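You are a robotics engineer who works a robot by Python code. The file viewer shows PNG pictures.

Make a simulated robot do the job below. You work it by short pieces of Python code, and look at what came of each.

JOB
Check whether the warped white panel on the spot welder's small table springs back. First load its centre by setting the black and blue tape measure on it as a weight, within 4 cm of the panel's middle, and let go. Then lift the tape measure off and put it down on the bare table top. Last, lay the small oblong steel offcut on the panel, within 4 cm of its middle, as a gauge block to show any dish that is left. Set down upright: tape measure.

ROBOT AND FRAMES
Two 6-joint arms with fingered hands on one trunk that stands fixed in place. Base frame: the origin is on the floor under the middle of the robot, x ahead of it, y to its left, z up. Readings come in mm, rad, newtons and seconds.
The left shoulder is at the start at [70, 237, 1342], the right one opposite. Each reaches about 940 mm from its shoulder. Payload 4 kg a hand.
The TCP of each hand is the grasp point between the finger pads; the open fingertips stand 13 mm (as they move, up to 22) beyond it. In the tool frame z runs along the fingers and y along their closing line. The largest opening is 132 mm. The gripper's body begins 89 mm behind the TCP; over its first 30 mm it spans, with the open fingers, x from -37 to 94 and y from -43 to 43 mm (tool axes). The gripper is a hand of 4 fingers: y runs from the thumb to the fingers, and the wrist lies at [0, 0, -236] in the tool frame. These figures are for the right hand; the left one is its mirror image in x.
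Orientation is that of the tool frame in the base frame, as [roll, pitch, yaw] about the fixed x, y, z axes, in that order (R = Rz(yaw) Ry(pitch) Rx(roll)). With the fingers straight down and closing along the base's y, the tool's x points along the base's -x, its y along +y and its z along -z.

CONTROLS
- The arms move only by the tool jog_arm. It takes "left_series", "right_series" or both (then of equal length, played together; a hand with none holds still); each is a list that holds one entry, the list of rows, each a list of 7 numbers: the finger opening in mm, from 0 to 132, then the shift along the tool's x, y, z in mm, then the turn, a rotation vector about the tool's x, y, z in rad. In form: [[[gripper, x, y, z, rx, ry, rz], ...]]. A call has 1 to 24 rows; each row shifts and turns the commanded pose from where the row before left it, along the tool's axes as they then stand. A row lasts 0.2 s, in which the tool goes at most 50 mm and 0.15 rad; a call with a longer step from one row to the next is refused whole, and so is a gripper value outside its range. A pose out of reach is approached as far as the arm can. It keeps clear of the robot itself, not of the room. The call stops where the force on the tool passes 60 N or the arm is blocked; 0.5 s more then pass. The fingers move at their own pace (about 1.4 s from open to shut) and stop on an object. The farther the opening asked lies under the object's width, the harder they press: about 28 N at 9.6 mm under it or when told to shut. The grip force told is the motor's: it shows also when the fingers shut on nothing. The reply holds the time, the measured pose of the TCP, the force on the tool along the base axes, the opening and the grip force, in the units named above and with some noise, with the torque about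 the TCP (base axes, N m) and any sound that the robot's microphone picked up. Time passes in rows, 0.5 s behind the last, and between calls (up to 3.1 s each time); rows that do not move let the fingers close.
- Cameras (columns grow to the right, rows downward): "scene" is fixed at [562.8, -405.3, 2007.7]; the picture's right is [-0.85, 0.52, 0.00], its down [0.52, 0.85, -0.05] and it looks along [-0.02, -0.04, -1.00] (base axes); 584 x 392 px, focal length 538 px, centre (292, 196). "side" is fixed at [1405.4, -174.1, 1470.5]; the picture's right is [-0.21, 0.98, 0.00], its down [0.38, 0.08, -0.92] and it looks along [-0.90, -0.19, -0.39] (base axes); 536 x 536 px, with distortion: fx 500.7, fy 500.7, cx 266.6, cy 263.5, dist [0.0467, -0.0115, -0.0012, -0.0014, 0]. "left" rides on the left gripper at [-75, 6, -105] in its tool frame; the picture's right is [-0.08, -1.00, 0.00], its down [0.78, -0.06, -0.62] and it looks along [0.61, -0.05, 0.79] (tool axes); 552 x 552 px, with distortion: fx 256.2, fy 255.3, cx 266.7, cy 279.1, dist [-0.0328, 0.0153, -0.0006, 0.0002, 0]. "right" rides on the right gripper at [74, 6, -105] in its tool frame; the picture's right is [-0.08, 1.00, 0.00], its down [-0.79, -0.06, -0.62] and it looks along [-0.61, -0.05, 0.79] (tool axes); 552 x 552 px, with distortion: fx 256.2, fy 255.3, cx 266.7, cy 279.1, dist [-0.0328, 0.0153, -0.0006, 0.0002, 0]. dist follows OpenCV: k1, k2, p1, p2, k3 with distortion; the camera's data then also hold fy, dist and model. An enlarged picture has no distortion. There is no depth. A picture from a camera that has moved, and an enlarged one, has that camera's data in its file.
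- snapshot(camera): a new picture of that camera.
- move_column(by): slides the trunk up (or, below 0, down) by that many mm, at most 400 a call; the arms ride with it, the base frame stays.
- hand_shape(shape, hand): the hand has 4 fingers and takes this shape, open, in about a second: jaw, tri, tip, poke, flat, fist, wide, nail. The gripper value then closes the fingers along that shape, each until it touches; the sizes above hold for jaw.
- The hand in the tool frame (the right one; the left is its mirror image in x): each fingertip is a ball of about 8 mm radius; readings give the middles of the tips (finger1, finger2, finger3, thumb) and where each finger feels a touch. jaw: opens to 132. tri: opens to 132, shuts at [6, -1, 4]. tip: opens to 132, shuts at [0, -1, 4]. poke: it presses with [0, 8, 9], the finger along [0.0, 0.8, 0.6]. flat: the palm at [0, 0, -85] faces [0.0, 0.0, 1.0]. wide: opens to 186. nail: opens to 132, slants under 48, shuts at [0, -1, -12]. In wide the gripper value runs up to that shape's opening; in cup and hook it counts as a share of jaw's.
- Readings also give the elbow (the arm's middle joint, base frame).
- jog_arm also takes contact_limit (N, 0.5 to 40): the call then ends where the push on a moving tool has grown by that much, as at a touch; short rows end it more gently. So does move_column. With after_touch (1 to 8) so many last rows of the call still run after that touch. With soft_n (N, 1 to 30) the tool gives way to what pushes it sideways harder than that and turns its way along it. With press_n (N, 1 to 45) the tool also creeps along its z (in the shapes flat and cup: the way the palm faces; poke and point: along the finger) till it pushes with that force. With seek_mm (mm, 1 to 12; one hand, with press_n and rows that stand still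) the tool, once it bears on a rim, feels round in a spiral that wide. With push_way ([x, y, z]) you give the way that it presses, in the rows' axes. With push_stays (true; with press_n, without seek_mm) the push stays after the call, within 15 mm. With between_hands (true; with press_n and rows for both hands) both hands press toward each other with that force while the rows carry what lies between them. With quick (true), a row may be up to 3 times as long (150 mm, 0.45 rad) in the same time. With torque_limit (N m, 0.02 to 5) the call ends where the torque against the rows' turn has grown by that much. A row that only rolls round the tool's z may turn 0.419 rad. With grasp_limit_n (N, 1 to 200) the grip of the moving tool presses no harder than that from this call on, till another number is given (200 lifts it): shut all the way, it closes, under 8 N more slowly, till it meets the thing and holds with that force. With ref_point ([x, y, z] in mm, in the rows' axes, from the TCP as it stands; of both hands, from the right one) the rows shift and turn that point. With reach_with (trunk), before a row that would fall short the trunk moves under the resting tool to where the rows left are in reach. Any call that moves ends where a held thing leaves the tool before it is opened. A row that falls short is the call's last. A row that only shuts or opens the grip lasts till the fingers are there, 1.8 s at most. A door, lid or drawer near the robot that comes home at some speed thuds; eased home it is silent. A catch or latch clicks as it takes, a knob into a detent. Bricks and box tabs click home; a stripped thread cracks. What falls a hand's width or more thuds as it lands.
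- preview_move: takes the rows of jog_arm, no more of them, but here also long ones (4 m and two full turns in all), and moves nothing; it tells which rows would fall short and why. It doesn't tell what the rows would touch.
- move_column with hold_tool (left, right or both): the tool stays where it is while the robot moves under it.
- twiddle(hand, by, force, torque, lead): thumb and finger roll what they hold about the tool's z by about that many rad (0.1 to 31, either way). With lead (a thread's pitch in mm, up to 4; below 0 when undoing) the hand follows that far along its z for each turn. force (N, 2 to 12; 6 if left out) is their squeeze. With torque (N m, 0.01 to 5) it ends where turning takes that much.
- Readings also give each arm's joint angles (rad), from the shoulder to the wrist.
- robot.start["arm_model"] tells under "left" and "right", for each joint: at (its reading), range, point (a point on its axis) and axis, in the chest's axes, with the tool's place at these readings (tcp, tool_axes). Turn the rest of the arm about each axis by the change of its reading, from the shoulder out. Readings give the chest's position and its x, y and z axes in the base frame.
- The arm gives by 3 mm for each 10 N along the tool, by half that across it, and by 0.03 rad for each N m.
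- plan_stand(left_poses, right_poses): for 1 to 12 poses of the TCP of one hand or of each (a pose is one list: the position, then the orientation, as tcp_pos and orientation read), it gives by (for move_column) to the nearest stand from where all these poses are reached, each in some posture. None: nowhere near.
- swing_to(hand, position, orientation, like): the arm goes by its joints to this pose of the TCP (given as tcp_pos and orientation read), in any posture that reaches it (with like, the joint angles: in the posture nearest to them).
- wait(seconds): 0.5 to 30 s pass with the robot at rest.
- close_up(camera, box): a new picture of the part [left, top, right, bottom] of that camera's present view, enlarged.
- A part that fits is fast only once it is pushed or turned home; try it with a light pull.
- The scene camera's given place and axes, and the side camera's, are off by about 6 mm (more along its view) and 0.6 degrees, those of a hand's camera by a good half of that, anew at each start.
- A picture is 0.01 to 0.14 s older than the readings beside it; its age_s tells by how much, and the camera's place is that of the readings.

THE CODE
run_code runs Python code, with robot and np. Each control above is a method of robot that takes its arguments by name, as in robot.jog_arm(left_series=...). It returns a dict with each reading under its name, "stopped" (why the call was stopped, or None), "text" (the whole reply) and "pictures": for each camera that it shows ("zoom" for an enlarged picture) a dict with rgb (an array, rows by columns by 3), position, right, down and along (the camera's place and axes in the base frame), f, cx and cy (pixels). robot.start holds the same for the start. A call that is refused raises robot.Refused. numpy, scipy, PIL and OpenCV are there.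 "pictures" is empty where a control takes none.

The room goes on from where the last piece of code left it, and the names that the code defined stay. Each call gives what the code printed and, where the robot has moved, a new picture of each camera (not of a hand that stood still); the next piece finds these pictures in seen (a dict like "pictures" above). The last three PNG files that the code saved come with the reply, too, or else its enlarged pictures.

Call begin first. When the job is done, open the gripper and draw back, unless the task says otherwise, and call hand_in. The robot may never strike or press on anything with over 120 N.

Request:
begin()

```text
The code runs in /workdir/runs/start0.
time_s: 0.0
left_tcp_pos: [665.5, -39.8, 1351.1]
left_orientation: [3.139, -0.002, -3.141]
left_ft_force: [0.8, -0.1, 0.4]
left_moment: [-0.01, 0.0, -0.02]
left_finger_gap: 131.8
left_gripper_force: 0.1
left_shape: jaw
left_fingertips: [[-22.5, 74.0, 4.3], [0.4, 74.0, 4.8], [22.6, 74.2, 5.7], [-0.5, -76.4, 3.6]]
left_joint angles: [1.939, -0.407, 0.0, 0.04, 0.154, -1.95, 2.009]
left_elbow: [366.1, 97.2, 1491.6]
right_tcp_pos: [428.8, -545.3, 1250.6]
right_orientation: [3.14, 0.001, 3.14]
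right_ft_force: [0.5, -0.6, -0.3]
right_moment: [0.01, 0.0, 0.03]
right_finger_gap: 132.1
right_gripper_force: 0.0
right_shape: jaw
right_fingertips: [[23.0, 74.1, 5.0], [0.0, 73.3, 5.4], [-23.4, 73.7, 5.9], [-0.5, -75.4, 3.8]]
right_joint angles: [0.12, 1.892, 0.0, 1.761, -1.232, 1.628, 1.751]
right_elbow: [89.2, -576.6, 1457.2]
trunk travel left (down, up): [-825.0, 115.0]
chest position: [0.7, -0.7, 1342.4]
chest axes: [[1.0, 0.0003, -0.0003], [-0.0003, 1.0, 0.0001], [0.0003, -0.0001, 1.0]]
at 0 s; pictures: scene, right, left, side
```

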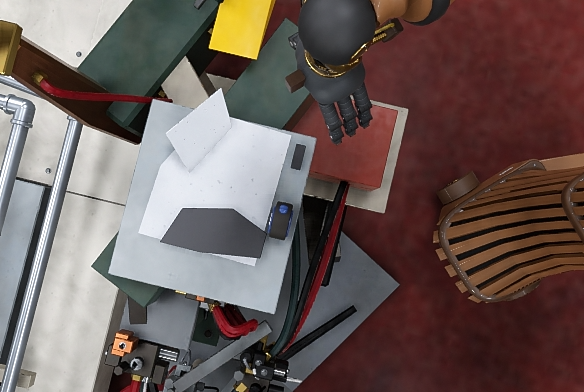

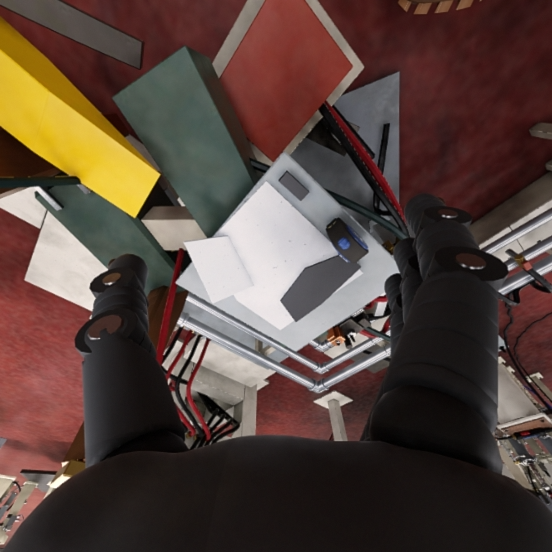

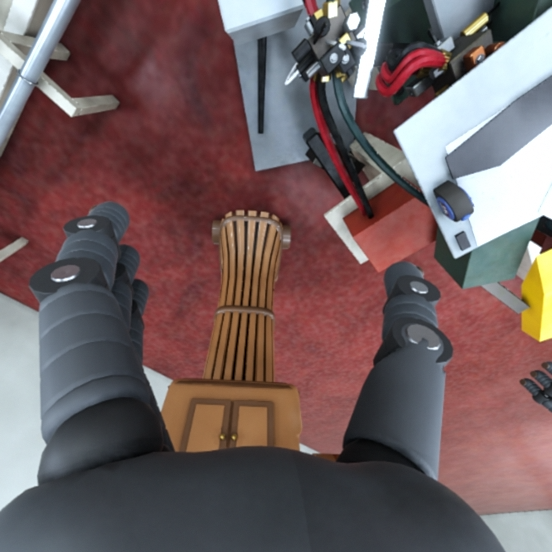

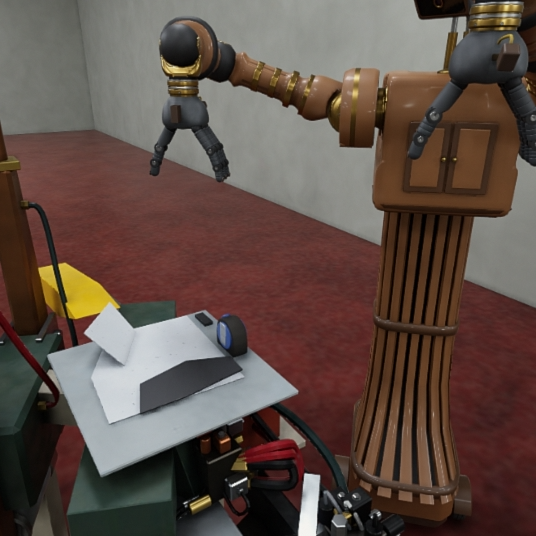

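```python
import numpy as np, cv2
from PIL import Image
S=robot.start
print(S.keys())
for k,p in S['pictures'].items():
    print(k,{a:(b if a!='rgb' else b.shape) for a,b in p.items()})
print(S['arm_model'])
a=robot.close_up(camera='scene',box=[90,70,350,330])
b=robot.close_up(camera='side',box=[40,270,310,490])
c=robot.close_up(camera='right',box=[170,140,410,380])
for n,r in zip('abc',(a,b,c)):
    p=r['pictures']['zoom']; print({a:(b if a!='rgb' else b.shape) for a,b in p.items()})
    Image.fromarray(p['rgb']).save(n+'.png')
```

```text
dict_keys(['stopped', 'text', 'time_s', 'left_tcp_pos', 'left_orientation', 'left_ft_force', 'left_moment', 'left_finger_gap', 'left_gripper_force', 'left_shape', 'left_fingertips', 'left_joint angles', 'left_elbow', 'right_tcp_pos', 'right_orientation', 'right_ft_force', 'right_moment', 'right_finger_gap', 'right_gripper_force', 'right_shape', 'right_fingertips', 'right_joint angles', 'right_elbow', 'trunk travel left (down, up)', 'chest position', 'chest axes', 'pictures', 'arm_model'])
scene {'position': array([ 562.8, -405.3, 2007.7]), 'right': array([-0.853,  0.522,  0.   ]), 'down': array([ 0.5215,  0.8521, -0.0454]), 'along': array([-0.0237, -0.0387, -0.999 ]), 'f': 538.5, 'cx': 292.0, 'cy': 196.0, 'age_s': 0.078, 'rgb': (392, 584, 3)}
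right {'position': array([ 352.9, -540. , 1356.6]), 'right': array([ 7.67e-02,  9.97e-01, -3.00e-04]), 'down': array([ 0.7859, -0.0602,  0.6153]), 'along': array([ 0.6135, -0.0475, -0.7883]), 'f': 256.2, 'cx': 266.7, 'cy': 279.1, 'fy': 255.3, 'dist': array([-0.0328,  0.0153, -0.0006,  0.0002,  0.    ]), 'model': 'radial', 'age_s': 0.05, 'rgb': (552, 552, 3)}
left {'position': array([ 740.7,  -34.3, 1456. ]), 'right': array([ 0.0785, -0.997 , -0.0013]), 'down': array([-0.7839, -0.0626,  0.6177]), 'along': array([-0.6159, -0.0475, -0.7864]), 'f': 256.2, 'cx': 266.7, 'cy': 279.1, 'fy': 255.3, 'dist': array([-0.0328,  0.0153, -0.0006,  0.0002,  0.    ]), 'model': 'radial', 'age_s': 0.026, 'rgb': (552, 552, 3)}
side {'position': array([1405.4, -174.1, 1470.5]), 'right': array([-0.2097,  0.9778,  0.    ]), 'down': array([ 0.3767,  0.0808, -0.9228]), 'along': array([-0.9023, -0.1935, -0.3852]), 'f': 500.7, 'cx': 266.6, 'cy': 263.5, 'fy': 500.7, 'dist': array([ 0.0467, -0.0115, -0.0012, -0.0014,  0.    ]), 'model': 'radial', 'age_s': 0.103, 'rgb': (536, 536, 3)}
{'left': {'at': [1.93958, -0.40579, 0.0, 0.03997, 0.15376, -1.94971, 2.00922], 'range': [[-1.15192, 2.96706], [-0.40143, 2.56563], [0.0, 0.0], [0.03491, 2.51327], [-2.86234, 2.86234], [-2.00713, 2.00713], [-3.00197, 3.00197]], 'point': [[69.6, 163.9, 0.3], [69.6, 236.9, 0.2], [161.7, 194.5, 35.9], [365.4, 95.4, 148.3], [469.7, 51.8, 159.8], [665.3, -39.8, 245.4], [665.2, -39.8, 190.4]], 'axis': [[0.0, -1.0, 0.0001], [-0.3609, 0.0001, 0.9326], [0.0, 0.0, 0.0], [-0.3682, -0.9188, -0.1423], [-0.8418, 0.3944, -0.3686], [-0.4243, -0.9055, 0.0], [0.0013, -0.0006, 1.0]], 'slides': [False, False, False, False, False, False, False], 'tcp': [665.0, -39.6, 9.1], 'tool_axes': [[-1.0, -0.0002, 0.0013], [-0.0002, 1.0, 0.0006], [-0.0013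, 0.0006, -1.0]]}, 'right': {'at': [0.11973, 1.89246, 0.0, 1.76051, -1.23308, 1.62874, 1.75074], 'range': [[-1.15192, 2.96706], [-0.40143, 2.56563], [0.0, 0.0], [0.03491, 2.51327], [-2.86234, 2.86234], [-2.00713, 2.00713], [-3.00197, 3.00197]], 'point': [[69.6, -163.6, 0.3], [69.6, -236.5, 0.3], [65.5, -338.5, 34.1], [87.0, -576.5, 116.6], [199.1, -586.1, 133.3], [427.2, -544.6, 146.9], [427.3, -544.6, 91.9]], 'axis': [[0.0, -1.0, 0.0001], [-0.9928, 0.0, -0.1197], [0.0, 0.0, 0.0], [-0.1136, 0.3163, 0.9418], [0.9821, 0.1789, 0.0584], [-0.1792, 0.9838, -0.0001], [0.0005, -0.0001, -1.0]], 'slides': [False, False, False, False, False, False, False], 'tcp': [427.3, -544.6, -89.5], 'tool_axes': [[-1.0, -0.0003, -0.0005], [-0.0003, 1.0, -0.0001], [0.0005, -0.0001, -1.0]]}}
{'position': array([ 562.8, -405.3, 2007.7]), 'right': array([-0.853,  0.522,  0.   ]), 'down': array([ 0.5215,  0.8521, -0.0454]), 'along': array([-0.0237, -0.0387, -0.999 ]), 'f': 811.9, 'cx': 400.6, 'cy': 190.0, 'age_s': 0.078, 'rgb': (392, 584, 3)}
{'position': array([1405.4, -174.1, 1470.5]), 'right': array([-0.2097,  0.9778,  0.    ]), 'down': array([ 0.3767,  0.0808, -0.9228]), 'along': array([-0.9023, -0.1935, -0.3852]), 'f': 1002.8, 'cx': 449.0, 'cy': 36.2, 'age_s': 0.103, 'rgb': (536, 536, 3)}
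{'position': array([ 352.9, -540. , 1356.6]), 'right': array([ 7.67e-02,  9.97e-01, -3.00e-04]), 'down': array([ 0.7859, -0.0602,  0.6153]), 'along': array([ 0.6135, -0.0475, -0.7883]), 'f': 579.5, 'cx': 222.2, 'cy': 319.9, 'age_s': 0.05, 'rgb': (552, 552, 3)}
at 0 s; pictures: a.png, b.png, c.png
```

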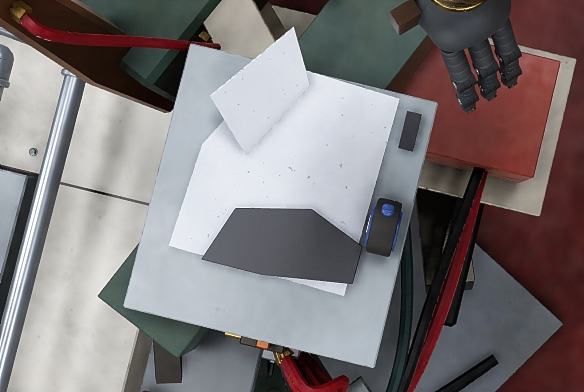

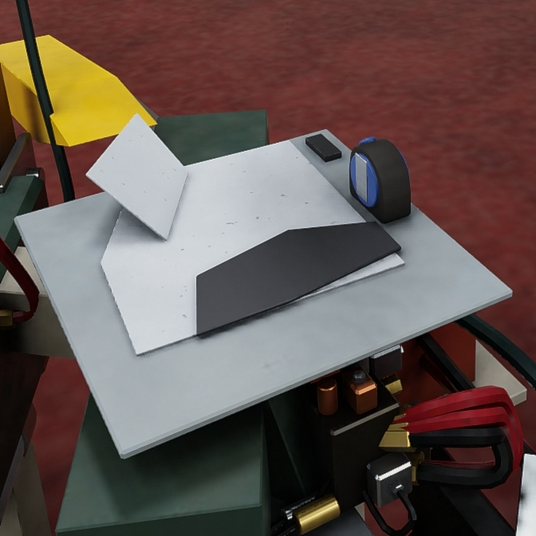

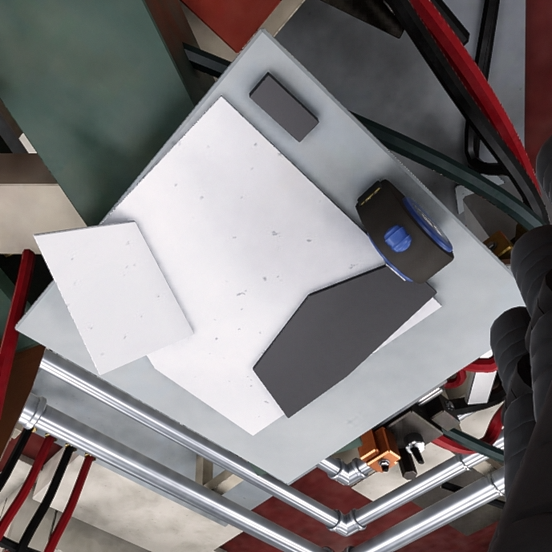

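```python
Z={'scene':a['pictures']['zoom'],'side':b['pictures']['zoom'],'right':c['pictures']['zoom']}
def ray(p,uv):
    u,v=uv
    f=p['f']; fy=p.get('fy',f)
    if 'dist' in p and p['dist'] is not None:
        K=np.array([[f,0,p['cx']],[0,fy,p['cy']],[0,0,1.]])
        x,y=cv2.undistortPoints(np.array([[[u,v]]],float),K,np.array(p['dist'],float))[0,0]
    else:
        x=(u-p['cx'])/f; y=(v-p['cy'])/fy
    d=x*np.array(p['right'])+y*np.array(p['down'])+np.array(p['along'])
    return np.array(p['position'],float),d/np.linalg.norm(d)
def tri(obs):
    A=np.zeros((3,3));B=np.zeros(3);rs=[]
    for p,uv in obs:
        o,d=ray(p,uv);M=np.eye(3)-np.outer(d,d);A+=M;B+=M@o;rs.append((o,M))
    X=np.linalg.solve(A,B)
    return X.round(1),[round(float(np.linalg.norm(M@(X-o))),1) for o,M in rs]
def onz(p,uv,z):
    o,d=ray(p,uv);return (o+d*(z-o[2])/d[2]).round(1)
def proj(p,X):
    v=np.array(X,float)-np.array(p['position'])
    c=np.array([v@p['right'],v@p['down'],v@p['along']])
    f=p['f']; fy=p.get('fy',f)
    K=np.array([[f,0,p['cx']],[0,fy,p['cy']],[0,0,1.]])
    d=np.array(p['dist'],float) if 'dist' in p else np.zeros(5)
    return cv2.projectPoints(c[None],np.zeros(3),np.zeros(3),K,d)[0][0,0]
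pts={'T1':[(437,102),(326,130),(262,30)],
'T2':[(375,367),(512,292),None],
'T3':[(124,307),(122,455),None],
'T4':[(191,43),(14,217),(15,328)],
'P1':[(399,98),(290,141),(222,96)],
'P2':[(345,295),(403,263),(441,304)],
'P3':[(169,245),(137,353),(252,435)],
'P4':[(203,145),(101,263),(148,357)],
'F1':[(294,27),(137,114),(34,235)],
'F2':[(210,95),(86,175),(100,374)],
'F3':[(246,152),(166,239),(193,332)],
'F4':[(309,84),(188,172),(135,222)],
'D1':[(235,208),(197,275),(253,368)],
'D2':[(312,209),(289,230),(309,295)],
'D3':[(203,259),(198,336),(288,417)],
'D4':[(353,283),(401,248),(436,291)],
'btn':[(388,209),(369,140),(398,238)],
'off':[(410,131),(323,145),(283,105)]}
for k,v in pts.items():
    print(k,tri([(Z[c_],uv) for c_,uv in zip(('scene','side','right'),v) if uv]))
r1=robot.close_up(camera='side',box=[180,295,270,385])
r2=robot.close_up(camera='right',box=[260,155,380,275])
r3=robot.close_up(camera='scene',box=[240,135,340,255])
for n,r in zip('abc',(r1,r2,r3)):
    Image.fromarray(r['pictures']['zoom']['rgb']).save(n+'.png')
```

```text
T1 (array([ 438.3, -522.4,  930.3]), [3.9, 3.3, 3.2])
T2 (array([ 688.5, -268.6,  928.3]), [3.0, 3.0])
T3 (array([ 930.4, -507.7,  930. ]), [2.1, 2.1])
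T4 (array([ 676.8, -762.1,  931.1]), [3.1, 2.4, 2.1])
P1 (array([ 478.4, -552.1,  933.9]), [3.2, 2.1, 2.9])
P2 (array([ 674.9, -369.2,  935.9]), [3.8, 4.1, 2.4])
P3 (array([ 837.7, -545.3,  937.1]), [2.7, 1.9, 1.6])
P4 (array([ 728.9, -640.1,  929.1]), [4.5, 2.4, 3.1])
F1 (array([ 549.2, -692.7,  987.7]), [3.4, 2.0, 2.4])
F2 (array([ 683.6, -671.7,  993.7]), [2.9, 2.0, 2.2])
F3 (array([ 688.5, -595.5,  937.9]), [3.1, 2.1, 2.9])
F4 (array([ 570.9, -629.8,  937.7]), [3.3, 2.0, 2.9])
D1 (array([ 737.5, -540.8,  940. ]), [2.0, 2.1, 1.4])
D2 (array([ 652.9, -487.4,  939.7]), [3.2, 2.4, 2.1])
D3 (array([ 809.5, -506.3,  938.5]), [3.6, 2.4, 2.3])
D4 (array([ 657.5, -376.7,  939. ]), [3.4, 3.2, 2.3])
btn (array([ 567.1, -432.9,  996.3]), [2.6, 2.1, 2.1])
off (array([ 488. , -508.6,  938.3]), [2.6, 3.2, 1.5])
at 0 s; pictures: a.png, b.png, c.png
```

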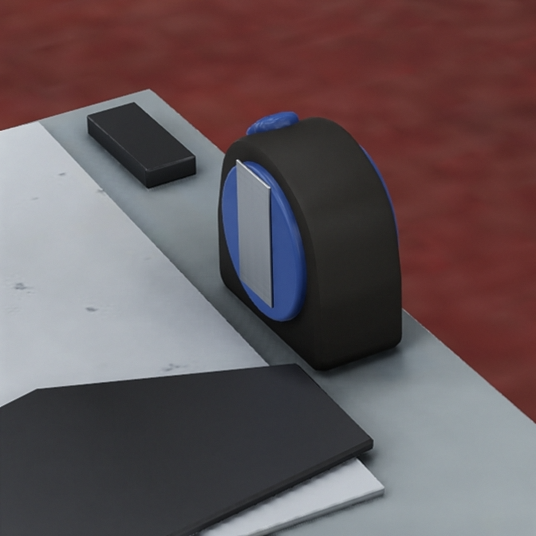

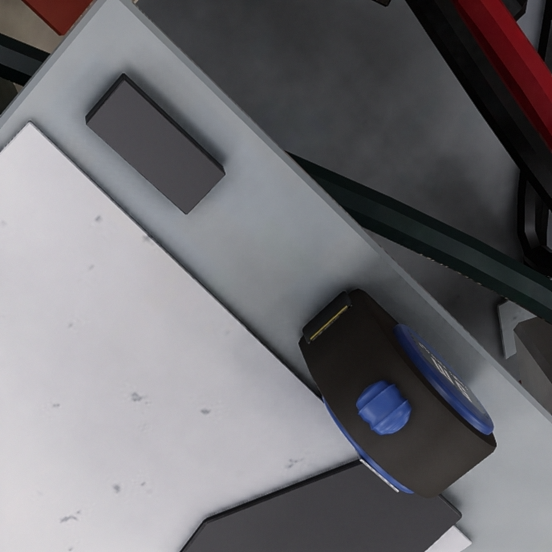

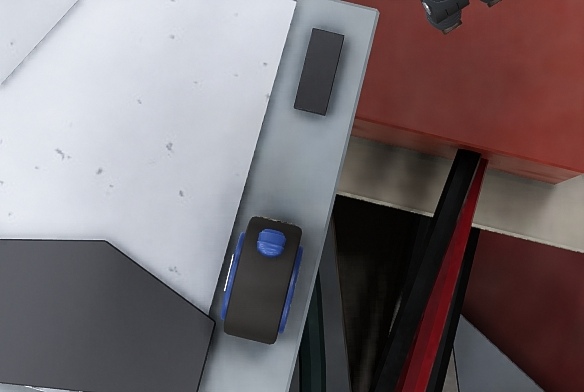

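```python
from scipy.spatial.transform import Rotation as Rot
zs,zr,zc=[r['pictures']['zoom'] for r in (r1,r2,r3)]
print('offcut')
for sc,sd,rt in [((313,28),(87,115),(86,123)),((344,35),(134,102),(123,74)),((325,115),(196,156),(225,175)),((294,108),(147,172),(186,213))]:
    print(tri([(zc,sc),(zs,sd),(zr,rt)]), onz(zr,rt,938))
print('tape btn',tri([(zc,(271,242)),(zs,(273,121)),(zr,(384,407))]))
print('tape base side',onz(zs,(322,372),930),onz(zs,(402,346),930),onz(zs,(221,282),930))
print('tape base right',onz(zr,(299,342),930),onz(zr,(358,288),930))
print('tape outline scene',[onz(zc,uv,965) for uv in [(250,215),(302,226),(276,345),(223,333)]])
def Rdown(yaw_deg):
    return Rot.from_euler('xyz',[np.pi,0,np.pi+np.radians(yaw_deg)])
def pose(p,yaw): return list(map(float,p))+list(Rdown(yaw).as_euler('xyz'))
P=[pose((578,-423,966),44),pose((578,-423,1100),44),pose((658,-545,970),44),pose((658,-545,1080),44),pose((712,-345,966),-45),pose((712,-345,1080),-45),pose((488,-509,934),46)]
print(robot.plan_stand(right_poses=P)['text'])
```

```text
offcut
(array([ 478.6, -532.5,  940.2]), [3.5, 3.2, 2.5]) [ 481.2 -530.8  938. ]
(array([ 464.1, -519.1,  939.3]), [3.0, 3.2, 2.1]) [ 465.9 -517.4  938. ]
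(array([ 500.3, -483.4,  940.7]), [3.6, 3.1, 2.4]) [ 503.4 -481.7  938. ]
(array([ 513.8, -497.2,  939.7]), [3.5, 3.3, 2.2]) [ 516.4 -495.7  938. ]
tape btn (array([ 567.6, -433.1,  996.6]), [2.8, 2.9, 1.9])
tape base side [ 613.1 -408.1  930. ] [ 592.8 -386.5  930. ] [ 567.2 -456.6  930. ]
tape base right [ 576.4 -449.1  930. ] [ 554.8 -427.6  930. ]
tape outline scene [array([ 567.5, -452.8,  965. ]), array([ 544.6, -431.1,  965. ]), array([ 594.4, -379.1,  965. ]), array([ 617.5, -401.5,  965. ])]
by: None
at 0 s; pictures: scene, side
```

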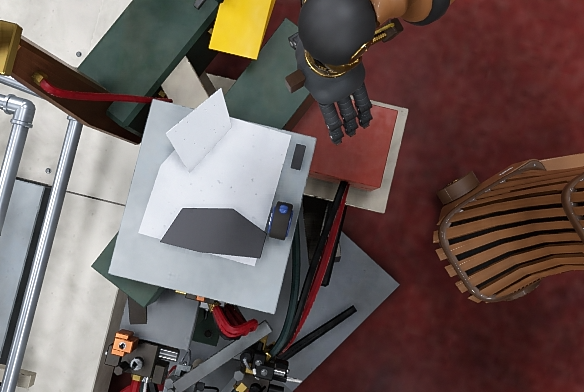

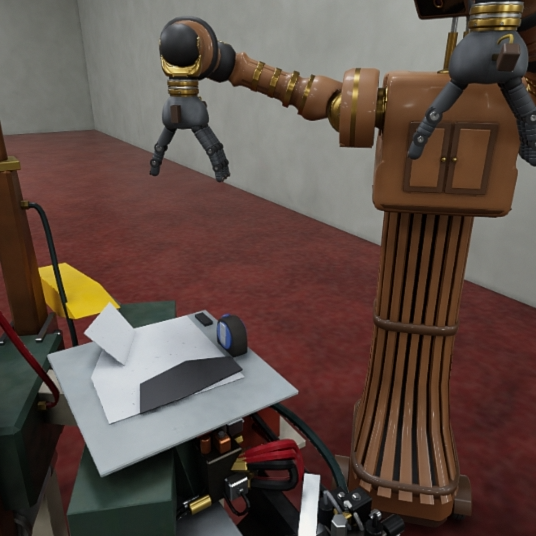

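```python
for p in P:
    print(np.round(p,2),robot.plan_stand(right_poses=[p])['text'])
for yaw in (44,20,0,-20,-45,-90,-136,135,90):
    print(yaw,robot.plan_stand(right_poses=[pose((658,-545,970),yaw)])['text'],robot.plan_stand(right_poses=[pose((712,-345,966),yaw)])['text'])
```

```text
[ 578.   -423.    966.      3.14    0.     -2.37] by: 0.0
[ 578.   -423.   1100.      3.14    0.     -2.37] by: None
[ 658.   -545.    970.      3.14    0.     -2.37] by: -100.0
[ 658.   -545.   1080.      3.14    0.     -2.37] by: 0.0
[ 712.   -345.    966.      3.14    0.      2.36] by: -100.0
[ 712.   -345.   1080.      3.14    0.      2.36] by: 0.0
[ 488.   -509.    934.     -3.14    0.     -2.34] by: 0.0
44 by: -100.0 by: -100.0
20 by: -100.0 by: -100.0
0 by: -100.0 by: -100.0
-20 by: -100.0 by: -100.0
-45 by: -100.0 by: -100.0
-90 by: -100.0 by: -100.0
-136 by: -100.0 by: -100.0
135 by: -100.0 by: -100.0
90 by: -100.0 by: -100.0
at 0 s; pictures: scene, side
```

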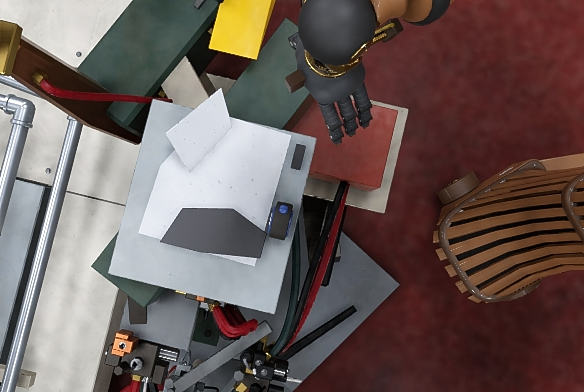

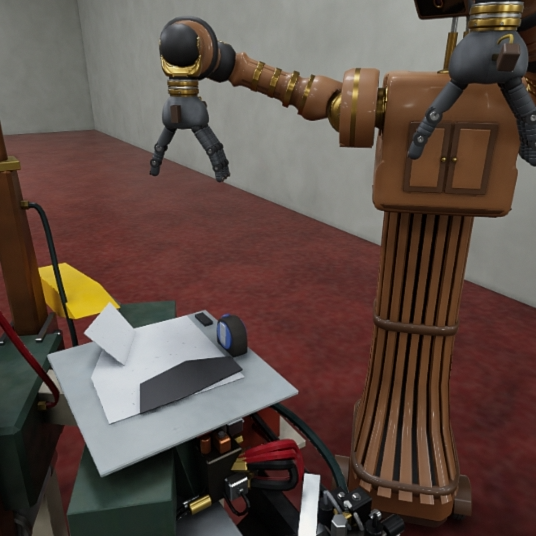

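```python
from scipy.optimize import least_squares
AM=S['arm_model']['right']
def fk(q,chest=np.array([0.7,-0.7,1342.4]),M=AM):
    R=np.eye(3);t=np.zeros(3);pts=[]
    for i in range(7):
        ax=np.array(M['axis'][i]);p=np.array(M['point'][i])
        pts.append(R@p+t+chest)
        if np.linalg.norm(ax)<.5: continue
        Ri=Rot.from_rotvec(ax/np.linalg.norm(ax)*(q[i]-M['at'][i])).as_matrix()
        t=t+R@(p-Ri@p);R=R@Ri
    return R@np.array(M['tcp'])+t+chest, R@np.array(M['tool_axes']).T, pts
idx=[0,1,3,4,5,6]
lo=np.array([AM['range'][i][0] for i in idx]);hi=np.array([AM['range'][i][1] for i in idx])
def ik(p,R,q0,cz):
    ch=np.array([0.7,-0.7,cz])
    def f(x):
        q=np.zeros(7);q[idx]=x
        P_,R_,_=fk(q,ch)
        return np.r_[P_-p,200*(Rot.from_matrix(R_)*R.inv()).as_rotvec()]
    s=least_squares(f,np.clip(np.array(q0)[idx],lo+1e-4,hi-1e-4),bounds=(lo,hi))
    q=np.zeros(7);q[idx]=s.x
    return q,np.linalg.norm(s.fun),fk(q,ch)[2][3]
q0=np.array(S['right_joint angles'])
print(fk(q0)[:2])
for cz in (1342,1280,1240,1180):
    print('chest',cz)
    for p,yaw in [((578,-423,966),44),((578,-423,1030),44),((578,-423,1070),44),((658,-545,970),44),((658,-545,1030),44),((712,-345,966),-45),((712,-345,1030),-45),((488,-509,934),46),((488,-509,1000),46),((658,-545,938),46)]:
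        q,e,el=ik(np.array(p),Rdown(yaw),q0,cz)
        print(p,yaw,q.round(2),round(e,1),el.round(0))
```

```text
(array([ 428.12083428, -544.81150155, 1252.80175708]), array([[-9.99999318e-01, -6.19838683e-04,  1.14921363e-03],
       [-6.18070298e-04,  9.99998741e-01,  1.49489865e-03],
       [-1.15016869e-03,  1.49433690e-03, -9.99998352e-01]]))
chest 1342
(578, -423, 966) 44 [-1.    2.57  0.    1.56 -0.43  0.5   0.67] 26.8 [ 341. -432. 1478.]
(578, -423, 1030) 44 [-0.86  2.57  0.    1.6  -0.51  0.63  0.76] 20.0 [ 318. -432. 1515.]
(578, -423, 1070) 44 [-0.77  2.57  0.    1.61 -0.53  0.71  0.79] 17.9 [ 303. -432. 1536.]
(658, -545, 970) 44 [ 0.95  0.5   0.    0.72 -2.85  1.72  0.43] 0.0 [ 343. -411. 1184.]
(658, -545, 1030) 44 [-1.15  2.57  0.    0.97 -0.22  0.92  0.4 ] 17.3 [ 358. -432. 1436.]
(712, -345, 966) -45 [-0.99  2.57  0.    1.71 -1.2  -0.05  3.  ] 143.5 [ 338. -432. 1482.]
(712, -345, 1030) -45 [-0.93  2.57  0.    1.49  0.15  0.48  1.72] 122.0 [ 330. -432. 1498.]
(488, -509, 934) 46 [ 0.2   0.82  0.    1.62 -2.31  1.81  0.81] 0.0 [ 151. -499. 1109.]
(488, -509, 1000) 46 [ 0.27  0.9   0.    1.7  -2.21  1.92  0.87] 0.0 [ 160. -519. 1137.]
(658, -545, 938) 46 [ 0.94  0.49  0.    0.64 -2.86  1.64  0.38] 0.0 [ 344. -406. 1182.]
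chest 1280
(578, -423, 966) 44 [-0.86  2.57  0.    1.6  -0.51  0.63  0.76] 20.2 [ 319. -432. 1452.]
(578, -423, 1030) 44 [-0.73  2.57  0.    1.62 -0.54  0.76  0.79] 17.3 [ 294. -432. 1484.]
(578, -423, 1070) 44 [-0.65  2.57  0.    1.61 -0.54  0.84  0.79] 17.5 [ 277. -432. 1501.]
(658, -545, 970) 44 [-1.15  2.57  0.    0.97 -0.22  0.93  0.39] 17.0 [ 358. -432. 1374.]
(658, -545, 1030) 44 [-1.06  2.57  0.    0.95 -0.26  1.05  0.41] 13.9 [ 348. -432. 1400.]
(712, -345, 966) -45 [-0.93  2.57  0.    1.49  0.15  0.48  1.72] 122.2 [ 330. -432. 1435.]
(712, -345, 1030) -45 [-0.81  2.57  0.    1.51  0.02  0.56  1.87] 118.1 [ 310. -432. 1465.]
(488, -509, 934) 46 [ 0.27  0.9   0.    1.7  -2.21  1.91  0.87] 0.0 [ 159. -518. 1073.]
(488, -509, 1000) 46 [-0.58  2.19  0.    1.74 -1.06  0.9   0.94] 0.0 [ 210. -530. 1436.]
(658, -545, 938) 46 [ 0.96  0.52  0.    0.77 -2.85  1.79  0.4 ] 0.0 [ 344. -414. 1128.]
chest 1240
(578, -423, 966) 44 [-0.78  2.57  0.    1.61 -0.53  0.71  0.78] 17.9 [ 303. -432. 1433.]
(578, -423, 1030) 44 [-0.65  2.57  0.    1.61 -0.54  0.84  0.79] 17.5 [ 277. -432. 1461.]
(578, -423, 1070) 44 [-0.57  2.57  0.    1.6  -0.53  0.92  0.79] 19.3 [ 259. -432. 1476.]
(658, -545, 970) 44 [-1.1   2.57  0.    0.95 -0.24  1.02  0.4 ] 14.4 [ 352. -432. 1350.]
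(658, -545, 1030) 44 [-0.99  2.57  0.    0.95 -0.29  1.11  0.43] 14.1 [ 339. -432. 1379.]
(712, -345, 966) -45 [-0.86  2.57  0.    1.51  0.06  0.53  1.82] 119.2 [ 318. -432. 1414.]
(712, -345, 1030) -45 [-0.74  2.57  0.    1.51 -0.04  0.62  1.93] 117.6 [ 296. -432. 1441.]
(488, -509, 934) 46 [-0.66  2.2   0.    1.72 -1.05  0.83  0.94] 0.0 [ 224. -526. 1389.]
(488, -509, 1000) 46 [-0.48  2.18  0.    1.74 -1.05  1.    0.94] 0.0 [ 191. -532. 1407.]
(658, -545, 938) 46 [-1.15  2.57  0.    0.94 -0.21  0.96  0.35] 16.0 [ 358. -432. 1334.]
chest 1180
(578, -423, 966) 44 [-0.66  2.57  0.    1.61 -0.54  0.83  0.8 ] 17.4 [ 278. -432. 1400.]
(578, -423, 1030) 44 [-0.54  2.57  0.    1.6  -0.52  0.95  0.78] 20.7 [ 251. -432. 1423.]
(578, -423, 1070) 44 [-0.47  2.57  0.    1.58 -0.5   1.03  0.77] 24.7 [ 234. -432. 1434.]
(658, -545, 970) 44 [-0.99  2.57  0.    0.95 -0.29  1.11  0.43] 14.1 [ 339. -432. 1319.]
(658, -545, 1030) 44 [-0.9   2.57  0.    0.93 -0.31  1.21  0.44] 17.5 [ 324. -432. 1344.]
(712, -345, 966) -45 [-0.75  2.57  0.    1.51 -0.03  0.61  1.93] 117.6 [ 297. -432. 1380.]
(712, -345, 1030) -45 [-0.64  2.57  0.    1.5  -0.09  0.71  2.  ] 119.4 [ 275. -432. 1403.]
(488, -509, 934) 46 [-0.49  2.18  0.    1.74 -1.05  0.99  0.94] 0.0 [ 194. -532. 1346.]
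(488, -509, 1000) 46 [-0.35  2.19  0.    1.73 -1.    1.13  0.91] 0.0 [ 171. -528. 1366.]
(658, -545, 938) 46 [-1.05  2.57  0.    0.95 -0.27  1.06  0.38] 13.8 [ 346. -432. 1304.]
at 0 s; pictures: none, as the robot has not moved
```

```python
qd=np.array([0.6,0.5,0,1.2,-2.6,1.8,0.6])
for cz in (1400,1342,1300,1260,1220):
    print('chest',cz)
    for p,yaw in [((578,-423,966),44),((578,-423,1030),44),((578,-423,1070),44),((658,-545,970),44),((658,-545,1030),44),((658,-545,1060),44),((712,-345,966),-45),((712,-345,1030),-45),((690,-320,966),44),((488,-509,934),46),((488,-509,1000),46),((658,-545,938),46)]:
        q,e,el=ik(np.array(p),Rdown(yaw),qd,cz)
        print(p,yaw,q.round(2),round(e,1),el.round(0))
```

```text
chest 1400
(578, -423, 966) 44 [ 0.47  0.43  0.    1.4  -2.74  1.89  0.73] 0.0 [ 246. -386. 1124.]
(578, -423, 1030) 44 [ 0.52  0.47  0.    1.5  -2.68  2.01  0.77] 5.0 [ 256. -400. 1139.]
(578, -423, 1070) 44 [ 0.52  0.54  0.    1.58 -2.56  2.01  0.83] 21.5 [ 249. -421. 1148.]
(658, -545, 970) 44 [ 0.94  0.48  0.    0.56 -2.86  1.56  0.4 ] 1.2 [ 346. -403. 1240.]
(658, -545, 1030) 44 [ 0.95  0.51  0.    0.72 -2.85  1.73  0.43] 0.0 [ 343. -411. 1243.]
(658, -545, 1060) 44 [ 0.97  0.52  0.    0.78 -2.85  1.8   0.43] 0.0 [ 345. -414. 1249.]
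(712, -345, 966) -45 [ 0.87  0.23  0.    0.79 -2.86  1.64  2.21] 27.7 [ 356. -318. 1198.]
(712, -345, 1030) -45 [ 0.9   0.24  0.    0.92 -2.86  1.8   2.24] 26.1 [ 362. -322. 1207.]
(690, -320, 966) 44 [ 0.77  0.2   0.    0.97 -2.86  1.73  0.71] 27.2 [ 338. -310. 1171.]
(488, -509, 934) 46 [ 0.18  0.74  0.    1.53 -2.41  1.71  0.74] 0.0 [ 147. -478. 1144.]
(488, -509, 1000) 46 [ 0.21  0.83  0.    1.63 -2.3   1.82  0.82] 0.0 [ 151. -502. 1171.]
(658, -545, 938) 46 [ 0.96  0.47  0.    0.45 -2.86  1.45  0.34] 4.0 [ 349. -400. 1242.]
chest 1342
(578, -423, 966) 44 [ 0.52  0.46  0.    1.49 -2.69  2.01  0.76] 2.3 [ 257. -397. 1080.]
(578, -423, 1030) 44 [ 0.52  0.57  0.    1.62 -2.51  2.01  0.85] 28.0 [ 247. -431. 1096.]
(578, -423, 1070) 44 [ 0.53  0.65  0.    1.68 -2.38  2.01  0.92] 41.0 [ 241. -454. 1111.]
(658, -545, 970) 44 [ 0.95  0.5   0.    0.72 -2.85  1.72  0.43] 0.0 [ 343. -411. 1184.]
(658, -545, 1030) 44 [ 0.99  0.52  0.    0.81 -2.85  1.86  0.44] 0.0 [ 347. -416. 1199.]
(658, -545, 1060) 44 [ 1.03  0.53  0.    0.84 -2.86  1.92  0.44] 0.0 [ 352. -418. 1209.]
(712, -345, 966) -45 [ 0.89  0.24  0.    0.91 -2.86  1.79  2.24] 26.2 [ 361. -321. 1148.]
(712, -345, 1030) -45 [ 0.95  0.24  0.    0.99 -2.86  1.92  2.26] 25.4 [ 371. -324. 1165.]
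(690, -320, 966) 44 [ 0.81  0.21  0.    1.07 -2.86  1.87  0.74] 25.4 [ 346. -312. 1123.]
(488, -509, 934) 46 [ 0.2   0.82  0.    1.62 -2.31  1.81  0.81] 0.0 [ 151. -499. 1109.]
(488, -509, 1000) 46 [ 0.27  0.9   0.    1.7  -2.21  1.92  0.87] 0.0 [ 160. -519. 1137.]
(658, -545, 938) 46 [ 0.94  0.49  0.    0.64 -2.86  1.64  0.38] 0.0 [ 344. -406. 1182.]
chest 1300
(578, -423, 966) 44 [ 0.52  0.53  0.    1.58 -2.58  2.01  0.82] 19.9 [ 250. -419. 1047.]
(578, -423, 1030) 44 [ 0.53  0.65  0.    1.69 -2.38  2.01  0.92] 41.6 [ 241. -455. 1070.]
(578, -423, 1070) 44 [ 0.55  0.73  0.    1.74 -2.26  2.01  0.99] 52.9 [ 237. -475. 1089.]
(658, -545, 970) 44 [ 0.97  0.52  0.    0.79 -2.85  1.82  0.44] 0.0 [ 345. -415. 1151.]
(658, -545, 1030) 44 [ 1.04  0.53  0.    0.85 -2.86  1.94  0.44] 0.5 [ 353. -419. 1171.]
(658, -545, 1060) 44 [ 1.08  0.54  0.    0.87 -2.86  1.99  0.44] 2.5 [ 356. -421. 1183.]
(712, -345, 966) -45 [ 0.93  0.24  0.    0.97 -2.86  1.88  2.25] 25.5 [ 367. -323. 1116.]
(712, -345, 1030) -45 [ 1.    0.25  0.    1.02 -2.86  2.    2.27] 25.4 [ 380. -325. 1139.]
(690, -320, 966) 44 [ 0.85  0.21  0.    1.12 -2.86  1.96  0.75] 24.5 [ 354. -313. 1093.]
(488, -509, 934) 46 [ 0.24  0.88  0.    1.68 -2.24  1.88  0.85] 0.0 [ 156. -512. 1085.]
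(488, -509, 1000) 46 [ 0.33  0.94  0.    1.73 -2.15  1.99  0.91] 0.0 [ 169. -527. 1111.]
(658, -545, 938) 46 [ 0.95  0.51  0.    0.74 -2.85  1.75  0.39] 0.0 [ 343. -412. 1144.]
chest 1260
(578, -423, 966) 44 [ 0.52  0.61  0.    1.65 -2.45  2.01  0.88] 34.1 [ 244. -442. 1021.]
(578, -423, 1030) 44 [ 0.55  0.73  0.    1.74 -2.26  2.01  0.99] 52.9 [ 237. -475. 1049.]
(578, -423, 1070) 44 [ 0.59  0.79  0.    1.78 -2.15  2.01  1.04] 63.4 [ 235. -493. 1068.]
(658, -545, 970) 44 [ 1.02  0.53  0.    0.83 -2.86  1.9   0.44] 0.0 [ 350. -418. 1124.]
(658, -545, 1030) 44 [ 1.09  0.54  0.    0.88 -2.86  2.01  0.44] 3.3 [ 357. -422. 1147.]
(658, -545, 1060) 44 [ 1.16  0.55  0.    0.83 -2.86  2.01  0.42] 12.6 [ 363. -424. 1167.]
(712, -345, 966) -45 [ 0.97  0.25  0.    1.01 -2.86  1.96  2.26] 25.3 [ 375. -324. 1090.]
(712, -345, 1030) -45 [ 1.08  0.25  0.    0.97 -2.86  2.01  2.26] 30.5 [ 391. -325. 1124.]
(690, -320, 966) 44 [ 0.9   0.22  0.    1.14 -2.86  2.01  0.76] 25.2 [ 364. -314. 1067.]
(488, -509, 934) 46 [ 0.29  0.92  0.    1.71 -2.18  1.95  0.89] 0.0 [ 163. -522. 1061.]
(488, -509, 1000) 46 [ 0.37  1.01  0.    1.76 -2.05  2.01  0.95] 6.3 [ 168. -542. 1095.]
(658, -545, 938) 46 [ 0.98  0.52  0.    0.8  -2.85  1.84  0.4 ] 0.0 [ 346. -416. 1114.]
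chest 1220
(578, -423, 966) 44 [ 0.54  0.68  0.    1.71 -2.33  2.01  0.95] 46.3 [ 239. -463.  997.]
(578, -423, 1030) 44 [ 0.59  0.79  0.    1.78 -2.15  2.01  1.04] 63.4 [ 235. -493. 1028.]
(578, -423, 1070) 44 [ 0.63  0.85  0.    1.8  -2.06  2.01  1.09] 73.7 [ 235. -507. 1048.]
(658, -545, 970) 44 [ 1.07  0.54  0.    0.86 -2.86  1.97  0.44] 1.8 [ 355. -420. 1099.]
(658, -545, 1030) 44 [ 1.18  0.55  0.    0.81 -2.86  2.01  0.41] 16.2 [ 365. -424. 1134.]
(658, -545, 1060) 44 [ 1.26  0.55  0.    0.75 -2.86  2.01  0.4 ] 26.4 [ 370. -426. 1157.]
(712, -345, 966) -45 [ 1.03  0.25  0.    1.01 -2.86  2.01  2.27] 26.3 [ 384. -325. 1068.]
(712, -345, 1030) -45 [ 1.19  0.25  0.    0.85 -2.86  2.01  2.25] 40.5 [ 405. -326. 1121.]
(690, -320, 966) 44 [ 0.96  0.22  0.    1.12 -2.86  2.01  0.76] 36.0 [ 375. -315. 1045.]
(488, -509, 934) 46 [ 0.35  0.96  0.    1.74 -2.12  2.01  0.92] 1.4 [ 170. -531. 1039.]
(488, -509, 1000) 46 [ 0.4   1.09  0.    1.79 -1.95  2.01  1.  ] 13.9 [ 164. -555. 1080.]
(658, -545, 938) 46 [ 1.03  0.53  0.    0.84 -2.86  1.92  0.4 ] 0.0 [ 352. -418. 1087.]
at 0 s; pictures: none, as the robot has not moved
```

```python
qf=np.array([0.6,0.5,0,1.2,0.5,-1.8,-2.4])
for cz in (1400,1430):
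    print('chest',cz)
    for p,yaw in [((578,-423,966),44),((578,-423,1040),44),((658,-545,970),44),((658,-545,1060),44),((712,-345,966),-45),((712,-345,1030),-45),((488,-509,934),46),((488,-509,1050),46),((658,-545,938),46)]:
        q,e,el=ik(np.array(p),Rdown(yaw),qf,cz)
        print(p,yaw,q.round(2),round(e,1),el.round(0))
SP=S['pictures']
print('column collar',tri([(SP['scene'],(10,62)),(SP['side'],(18,163))]))
print('yellow',tri([(SP['scene'],(255,58)),(SP['right'],(160,175))]))
for tgt,yaw in [((480,-520,1120),0),((500,-560,1130),0),((560,-520,1100),20),((450,-600,1150),0)]:
  for nm,qq in (('flip',qf),('noflip',qd)):
    q1,e,el=ik(np.array(tgt),Rdown(yaw),qq,1442)
    print(tgt,nm,q1.round(2),round(e,1))
    print([tuple(fk(q0+(q1-q0)*s,np.array([.7,-.7,1442]))[0].round(0).astype(int).tolist()) for s in np.linspace(0,1,7)])
```

```text
chest 1400
(578, -423, 966) 44 [ 0.47  0.43  0.    1.4   0.4  -1.89 -2.41] 0.0 [ 246. -386. 1124.]
(578, -423, 1040) 44 [ 0.52  0.49  0.    1.52  0.49 -2.01 -2.36] 9.4 [ 254. -405. 1141.]
(658, -545, 970) 44 [ 0.96  0.48  0.    0.54  0.27 -1.55 -2.75] 0.0 [ 348. -403. 1243.]
(658, -545, 1060) 44 [ 0.97  0.52  0.    0.78  0.29 -1.8  -2.71] 0.0 [ 345. -414. 1249.]
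(712, -345, 966) -45 [ 0.93  0.17  0.    0.69  0.1  -1.63 -0.92] 0.0 [ 373. -297. 1215.]
(712, -345, 1030) -45 [ 0.95  0.18  0.    0.84  0.11 -1.8  -0.91] 0.0 [ 375. -301. 1220.]
(488, -509, 934) 46 [ 0.18  0.74  0.    1.53  0.73 -1.71 -2.4 ] 0.0 [ 147. -478. 1144.]
(488, -509, 1050) 46 [ 0.26  0.89  0.    1.69  0.92 -1.91 -2.27] 0.0 [ 159. -517. 1192.]
(658, -545, 938) 46 [ 1.03  0.46  0.    0.32  0.23 -1.4  -2.82] 0.0 [ 361. -397. 1261.]
chest 1430
(578, -423, 966) 44 [ 0.45  0.41  0.    1.34  0.38 -1.81 -2.43] 0.0 [ 242. -380. 1148.]
(578, -423, 1040) 44 [ 0.51  0.45  0.    1.47  0.43 -1.99 -2.39] 0.0 [ 255. -394. 1164.]
(658, -545, 970) 44 [ 1.02  0.46  0.    0.35  0.24 -1.42 -2.78] 0.0 [ 360. -397. 1289.]
(658, -545, 1060) 44 [ 0.95  0.51  0.    0.72  0.29 -1.73 -2.72] 0.0 [ 343. -411. 1273.]
(712, -345, 966) -45 [ 0.95  0.16  0.    0.57  0.09 -1.52 -0.92] 0.0 [ 376. -296. 1250.]
(712, -345, 1030) -45 [ 0.93  0.17  0.    0.78  0.1  -1.72 -0.91] 0.0 [ 373. -299. 1246.]
(488, -509, 934) 46 [ 0.17  0.69  0.    1.47  0.68 -1.66 -2.44] 0.0 [ 148. -466. 1164.]
(488, -509, 1050) 46 [ 0.23  0.86  0.    1.66  0.88 -1.86 -2.3 ] 0.0 [ 154. -508. 1209.]
(658, -545, 938) 46 [ 1.06  0.45  0.    0.18  0.22 -1.27 -2.83] 5.6 [ 367. -393. 1300.]
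column collar (array([ 743.6, -731. , 1330.8]), [33.4, 33.4])
yellow (array([ 456.5, -720.9,  936.1]), [2.4, 2.4])
(480, -520, 1120) flip [ 0.26  0.98  0.    1.72  1.02 -1.91 -1.44] 0.0
[(428, -545, 1352), (550, -435, 1388), (637, -441, 1493), (676, -561, 1519), (665, -664, 1399), (597, -641, 1220), (480, -520, 1120)]
(480, -520, 1120) noflip [ 0.26  0.98  0.    1.72 -2.12  1.91  1.7 ] 0.0
[(428, -545, 1352), (433, -560, 1314), (440, -568, 1274), (448, -567, 1233), (458, -559, 1193), (469, -544, 1155), (480, -520, 1120)]
(500, -560, 1130) flip [ 0.37  0.96  0.    1.55  0.95 -1.94 -1.58] 0.0
[(428, -545, 1352), (556, -448, 1398), (643, -472, 1514), (674, -609, 1543), (656, -722, 1420), (597, -695, 1234), (500, -560, 1130)]
(500, -560, 1130) noflip [ 0.37  0.96  0.    1.56 -2.19  1.94  1.56] 0.0
[(428, -545, 1352), (436, -570, 1321), (446, -588, 1285), (458, -596, 1247), (470, -594, 1207), (485, -582, 1167), (500, -560, 1130)]
(560, -520, 1100) flip [ 0.55  0.69  0.    1.4   0.63 -1.99 -2.04] 0.0
[(428, -545, 1352), (567, -463, 1401), (654, -503, 1519), (678, -648, 1541), (665, -751, 1402), (629, -695, 1204), (560, -520, 1100)]
(560, -520, 1100) noflip [ 0.55  0.69  0.    1.4  -2.51  1.99  1.11] 0.0
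[(428, -545, 1352), (444, -582, 1318), (461, -606, 1276), (482, -613, 1228), (506, -601, 1180), (532, -570, 1135), (560, -520, 1100)]
(450, -600, 1150) flip [ 0.08  1.33  0.    1.62  1.34 -1.67 -1.52] 0.0
[(428, -545, 1352), (539, -438, 1388), (629, -443, 1486), (675, -562, 1518), (659, -684, 1417), (576, -696, 1251), (450, -600, 1150)]
(450, -600, 1150) noflip [ 0.08  1.34  0.    1.62 -1.8   1.66  1.62] 0.0
[(428, -545, 1352), (435, -561, 1323), (441, -574, 1292), (446, -585, 1259), (449, -593, 1224), (450, -598, 1187), (450, -600, 1150)]
at 0 s; pictures: none, as the robot has not moved
```

```python
def show(r,h='right'):
    global last
    last=r
    print('t',r['time_s'],'stop',r['stopped'],'| pos',r[h+'_tcp_pos'],'ori',r[h+'_orientation'],'F',r[h+'_ft_force'],'gap',r[h+'_finger_gap'],'gf',r[h+'_gripper_force'],'q',r[h+'_joint angles'],'chest',r['chest position'][2])
    return r
def swing_q(q):
    p,R,_=fk(np.array(q),np.array(last['chest position']))
    r=robot.swing_to(hand='right',position=p.tolist(),orientation=Rot.from_matrix(R).as_euler('xyz').tolist(),like=list(map(float,q)))
    return show(r)
show(robot.move_column(by=80))
q=np.array(last['right_joint angles']); q[5]=0.25
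swing_q(q); print(last['text'])
```

```text
t 1.5 stop None | pos [428.4, -545.9, 1332.4] ori [3.14, 0.001, 3.14] F [-0.8, -0.4, 0.6] gap 132.1 gf 0.0 q [0.12, 1.89, 0.0, 1.761, -1.236, 1.628, 1.751] chest 1423.5
t 5.2 stop None | pos [656.8, -500.3, 1525.6] ori [2.411, 1.307, 2.575] F [1.0, 0.1, -0.3] gap 132.1 gf 0.0 q [0.106, 1.916, 0.0, 1.763, -1.211, 0.236, 1.749] chest 1423.5
time_s: 5.2
left_tcp_pos: [666.7, -41.0, 1429.0]
left_orientation: [3.139, -0.004, -3.139]
left_ft_force: [-0.5, 0.4, -0.7]
left_moment: [0.02, 0.0, 0.02]
left_finger_gap: 131.8
left_gripper_force: 0.1
left_shape: jaw
left_fingertips: [[-22.5, 74.0, 4.3], [0.4, 74.0, 4.8], [22.6, 74.2, 5.7], [-0.5, -76.4, 3.6]]
left_joint angles: [1.943, -0.405, 0.0, 0.033, 0.154, -1.946, 2.011]
left_elbow: [370.4, 91.8, 1572.2]
right_tcp_pos: [656.8, -500.3, 1525.6]
right_orientation: [2.411, 1.307, 2.575]
right_ft_force: [1.0, 0.1, -0.3]
right_moment: [-0.01, 0.04, -0.01]
right_finger_gap: 132.1
right_gripper_force: 0.0
right_shape: jaw
right_fingertips: [[23.0, 74.1, 5.0], [0.0, 73.3, 5.4], [-23.4, 73.7, 5.9], [-0.5, -75.4, 3.8]]
right_joint angles: [0.106, 1.916, 0.0, 1.763, -1.211, 0.236, 1.749]
right_elbow: [87.7, -575.0, 1547.7]
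trunk travel left (down, up): [-905.0, 35.0]
chest position: [0.8, 1.8, 1423.5]
chest axes: [[1.0, -0.0007, -0.0006], [0.0007, 1.0, 0.0001], [0.0006, -0.0001, 1.0]]
at 5 s; pictures: scene, right, left, side
```

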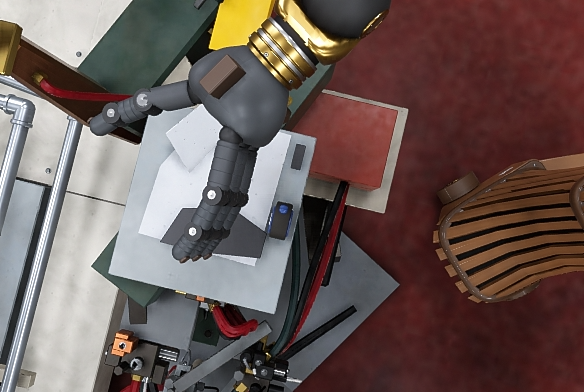

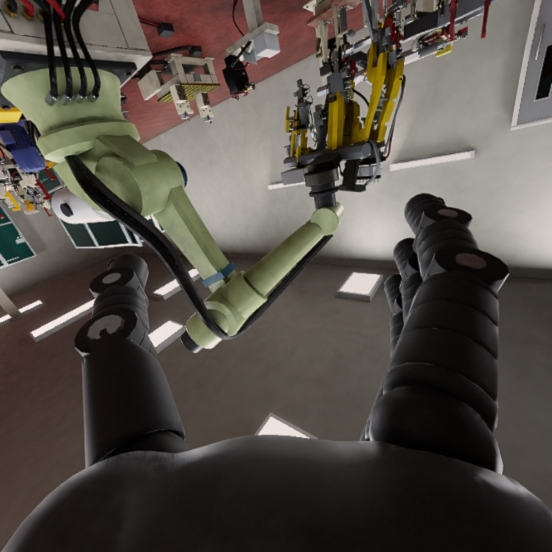

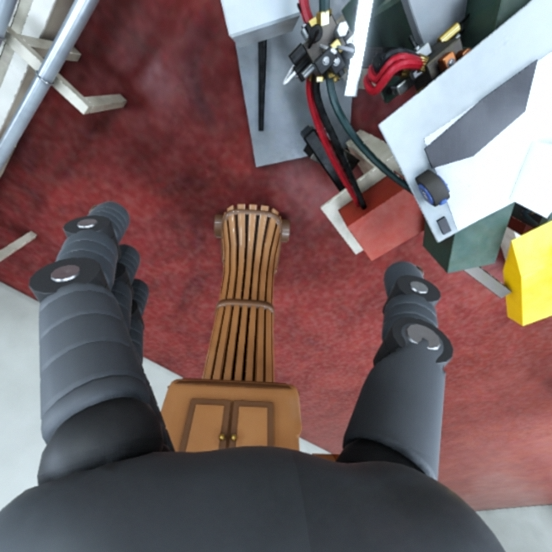

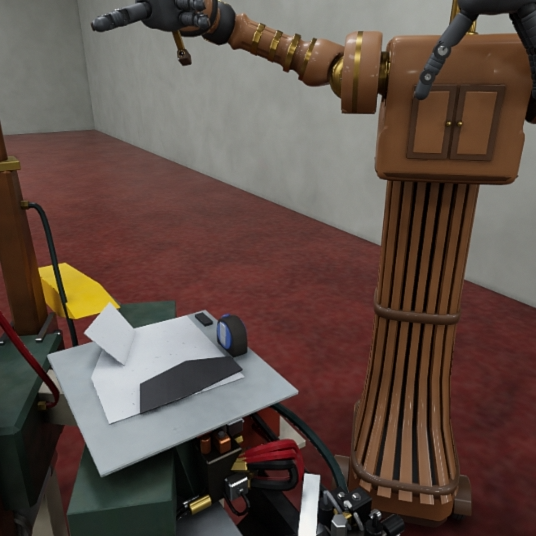

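```python
q=np.array(last['right_joint angles']); q[4]+=np.pi; q[5]*=-1; q[6]-=np.pi
swing_q(q)
if last['right_joint angles'][5]<0:
    q=np.array(last['right_joint angles']); q[5]=-1.63
    swing_q(q)
```

```text
t 11.9 stop None | pos [656.5, -497.1, 1526.9] ori [2.395, 1.309, 2.556] F [0.2, -0.1, -0.6] gap 132.1 gf 0.1 q [0.106, 1.918, 0.0, 1.772, 1.885, -0.229, -1.344] chest 1423.5
t 14.9 stop None | pos [424.1, -547.9, 1335.6] ori [-3.09, -0.011, 3.103] F [-1.1, -0.9, 0.5] gap 132.1 gf 0.1 q [0.113, 1.918, 0.0, 1.784, 1.883, -1.634, -1.335] chest 1423.5
at 15 s; pictures: scene, right, side
```

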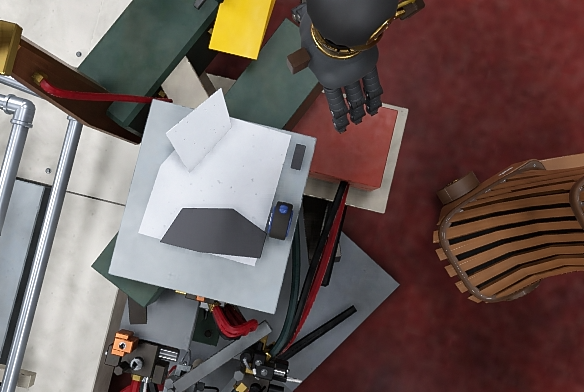

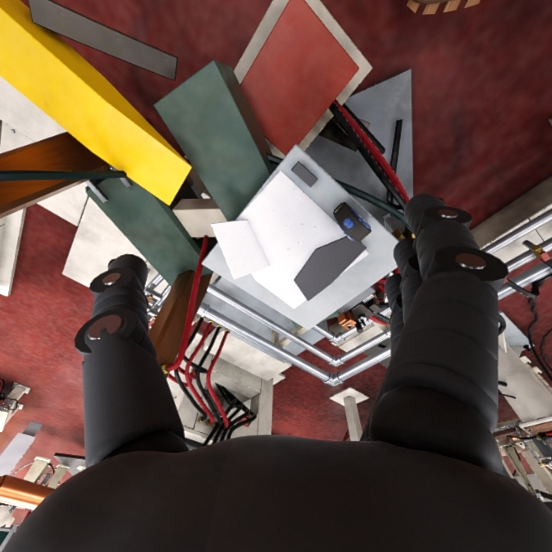

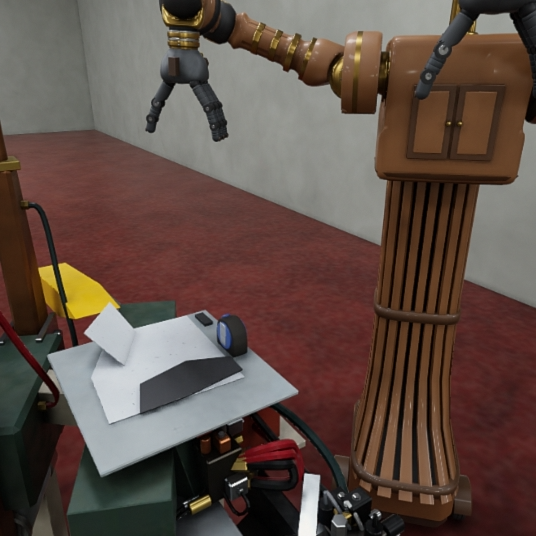

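```python
q1,e,el=ik(np.array([490,-520,1120]),Rdown(44),qf,1423.5); print(q1,e)
r=show(robot.swing_to(hand='right',position=[490,-520,1120],orientation=Rdown(44).as_euler('xyz').tolist(),like=q1.tolist()))
```

```text
[ 0.33618711  0.94996212  0.          1.693502    0.98934547 -1.97676311
 -2.2301475 ] 1.1414763762080113e-11
t 18.4 stop None | pos [488.1, -520.4, 1120.6] ori [-3.138, -0.001, -2.375] F [-0.1, 0.0, -0.5] gap 132.1 gf 0.1 q [0.337, 0.953, 0.0, 1.7, 0.99, -1.977, -2.227] chest 1422.6
at 18 s; pictures: scene, right, side
```

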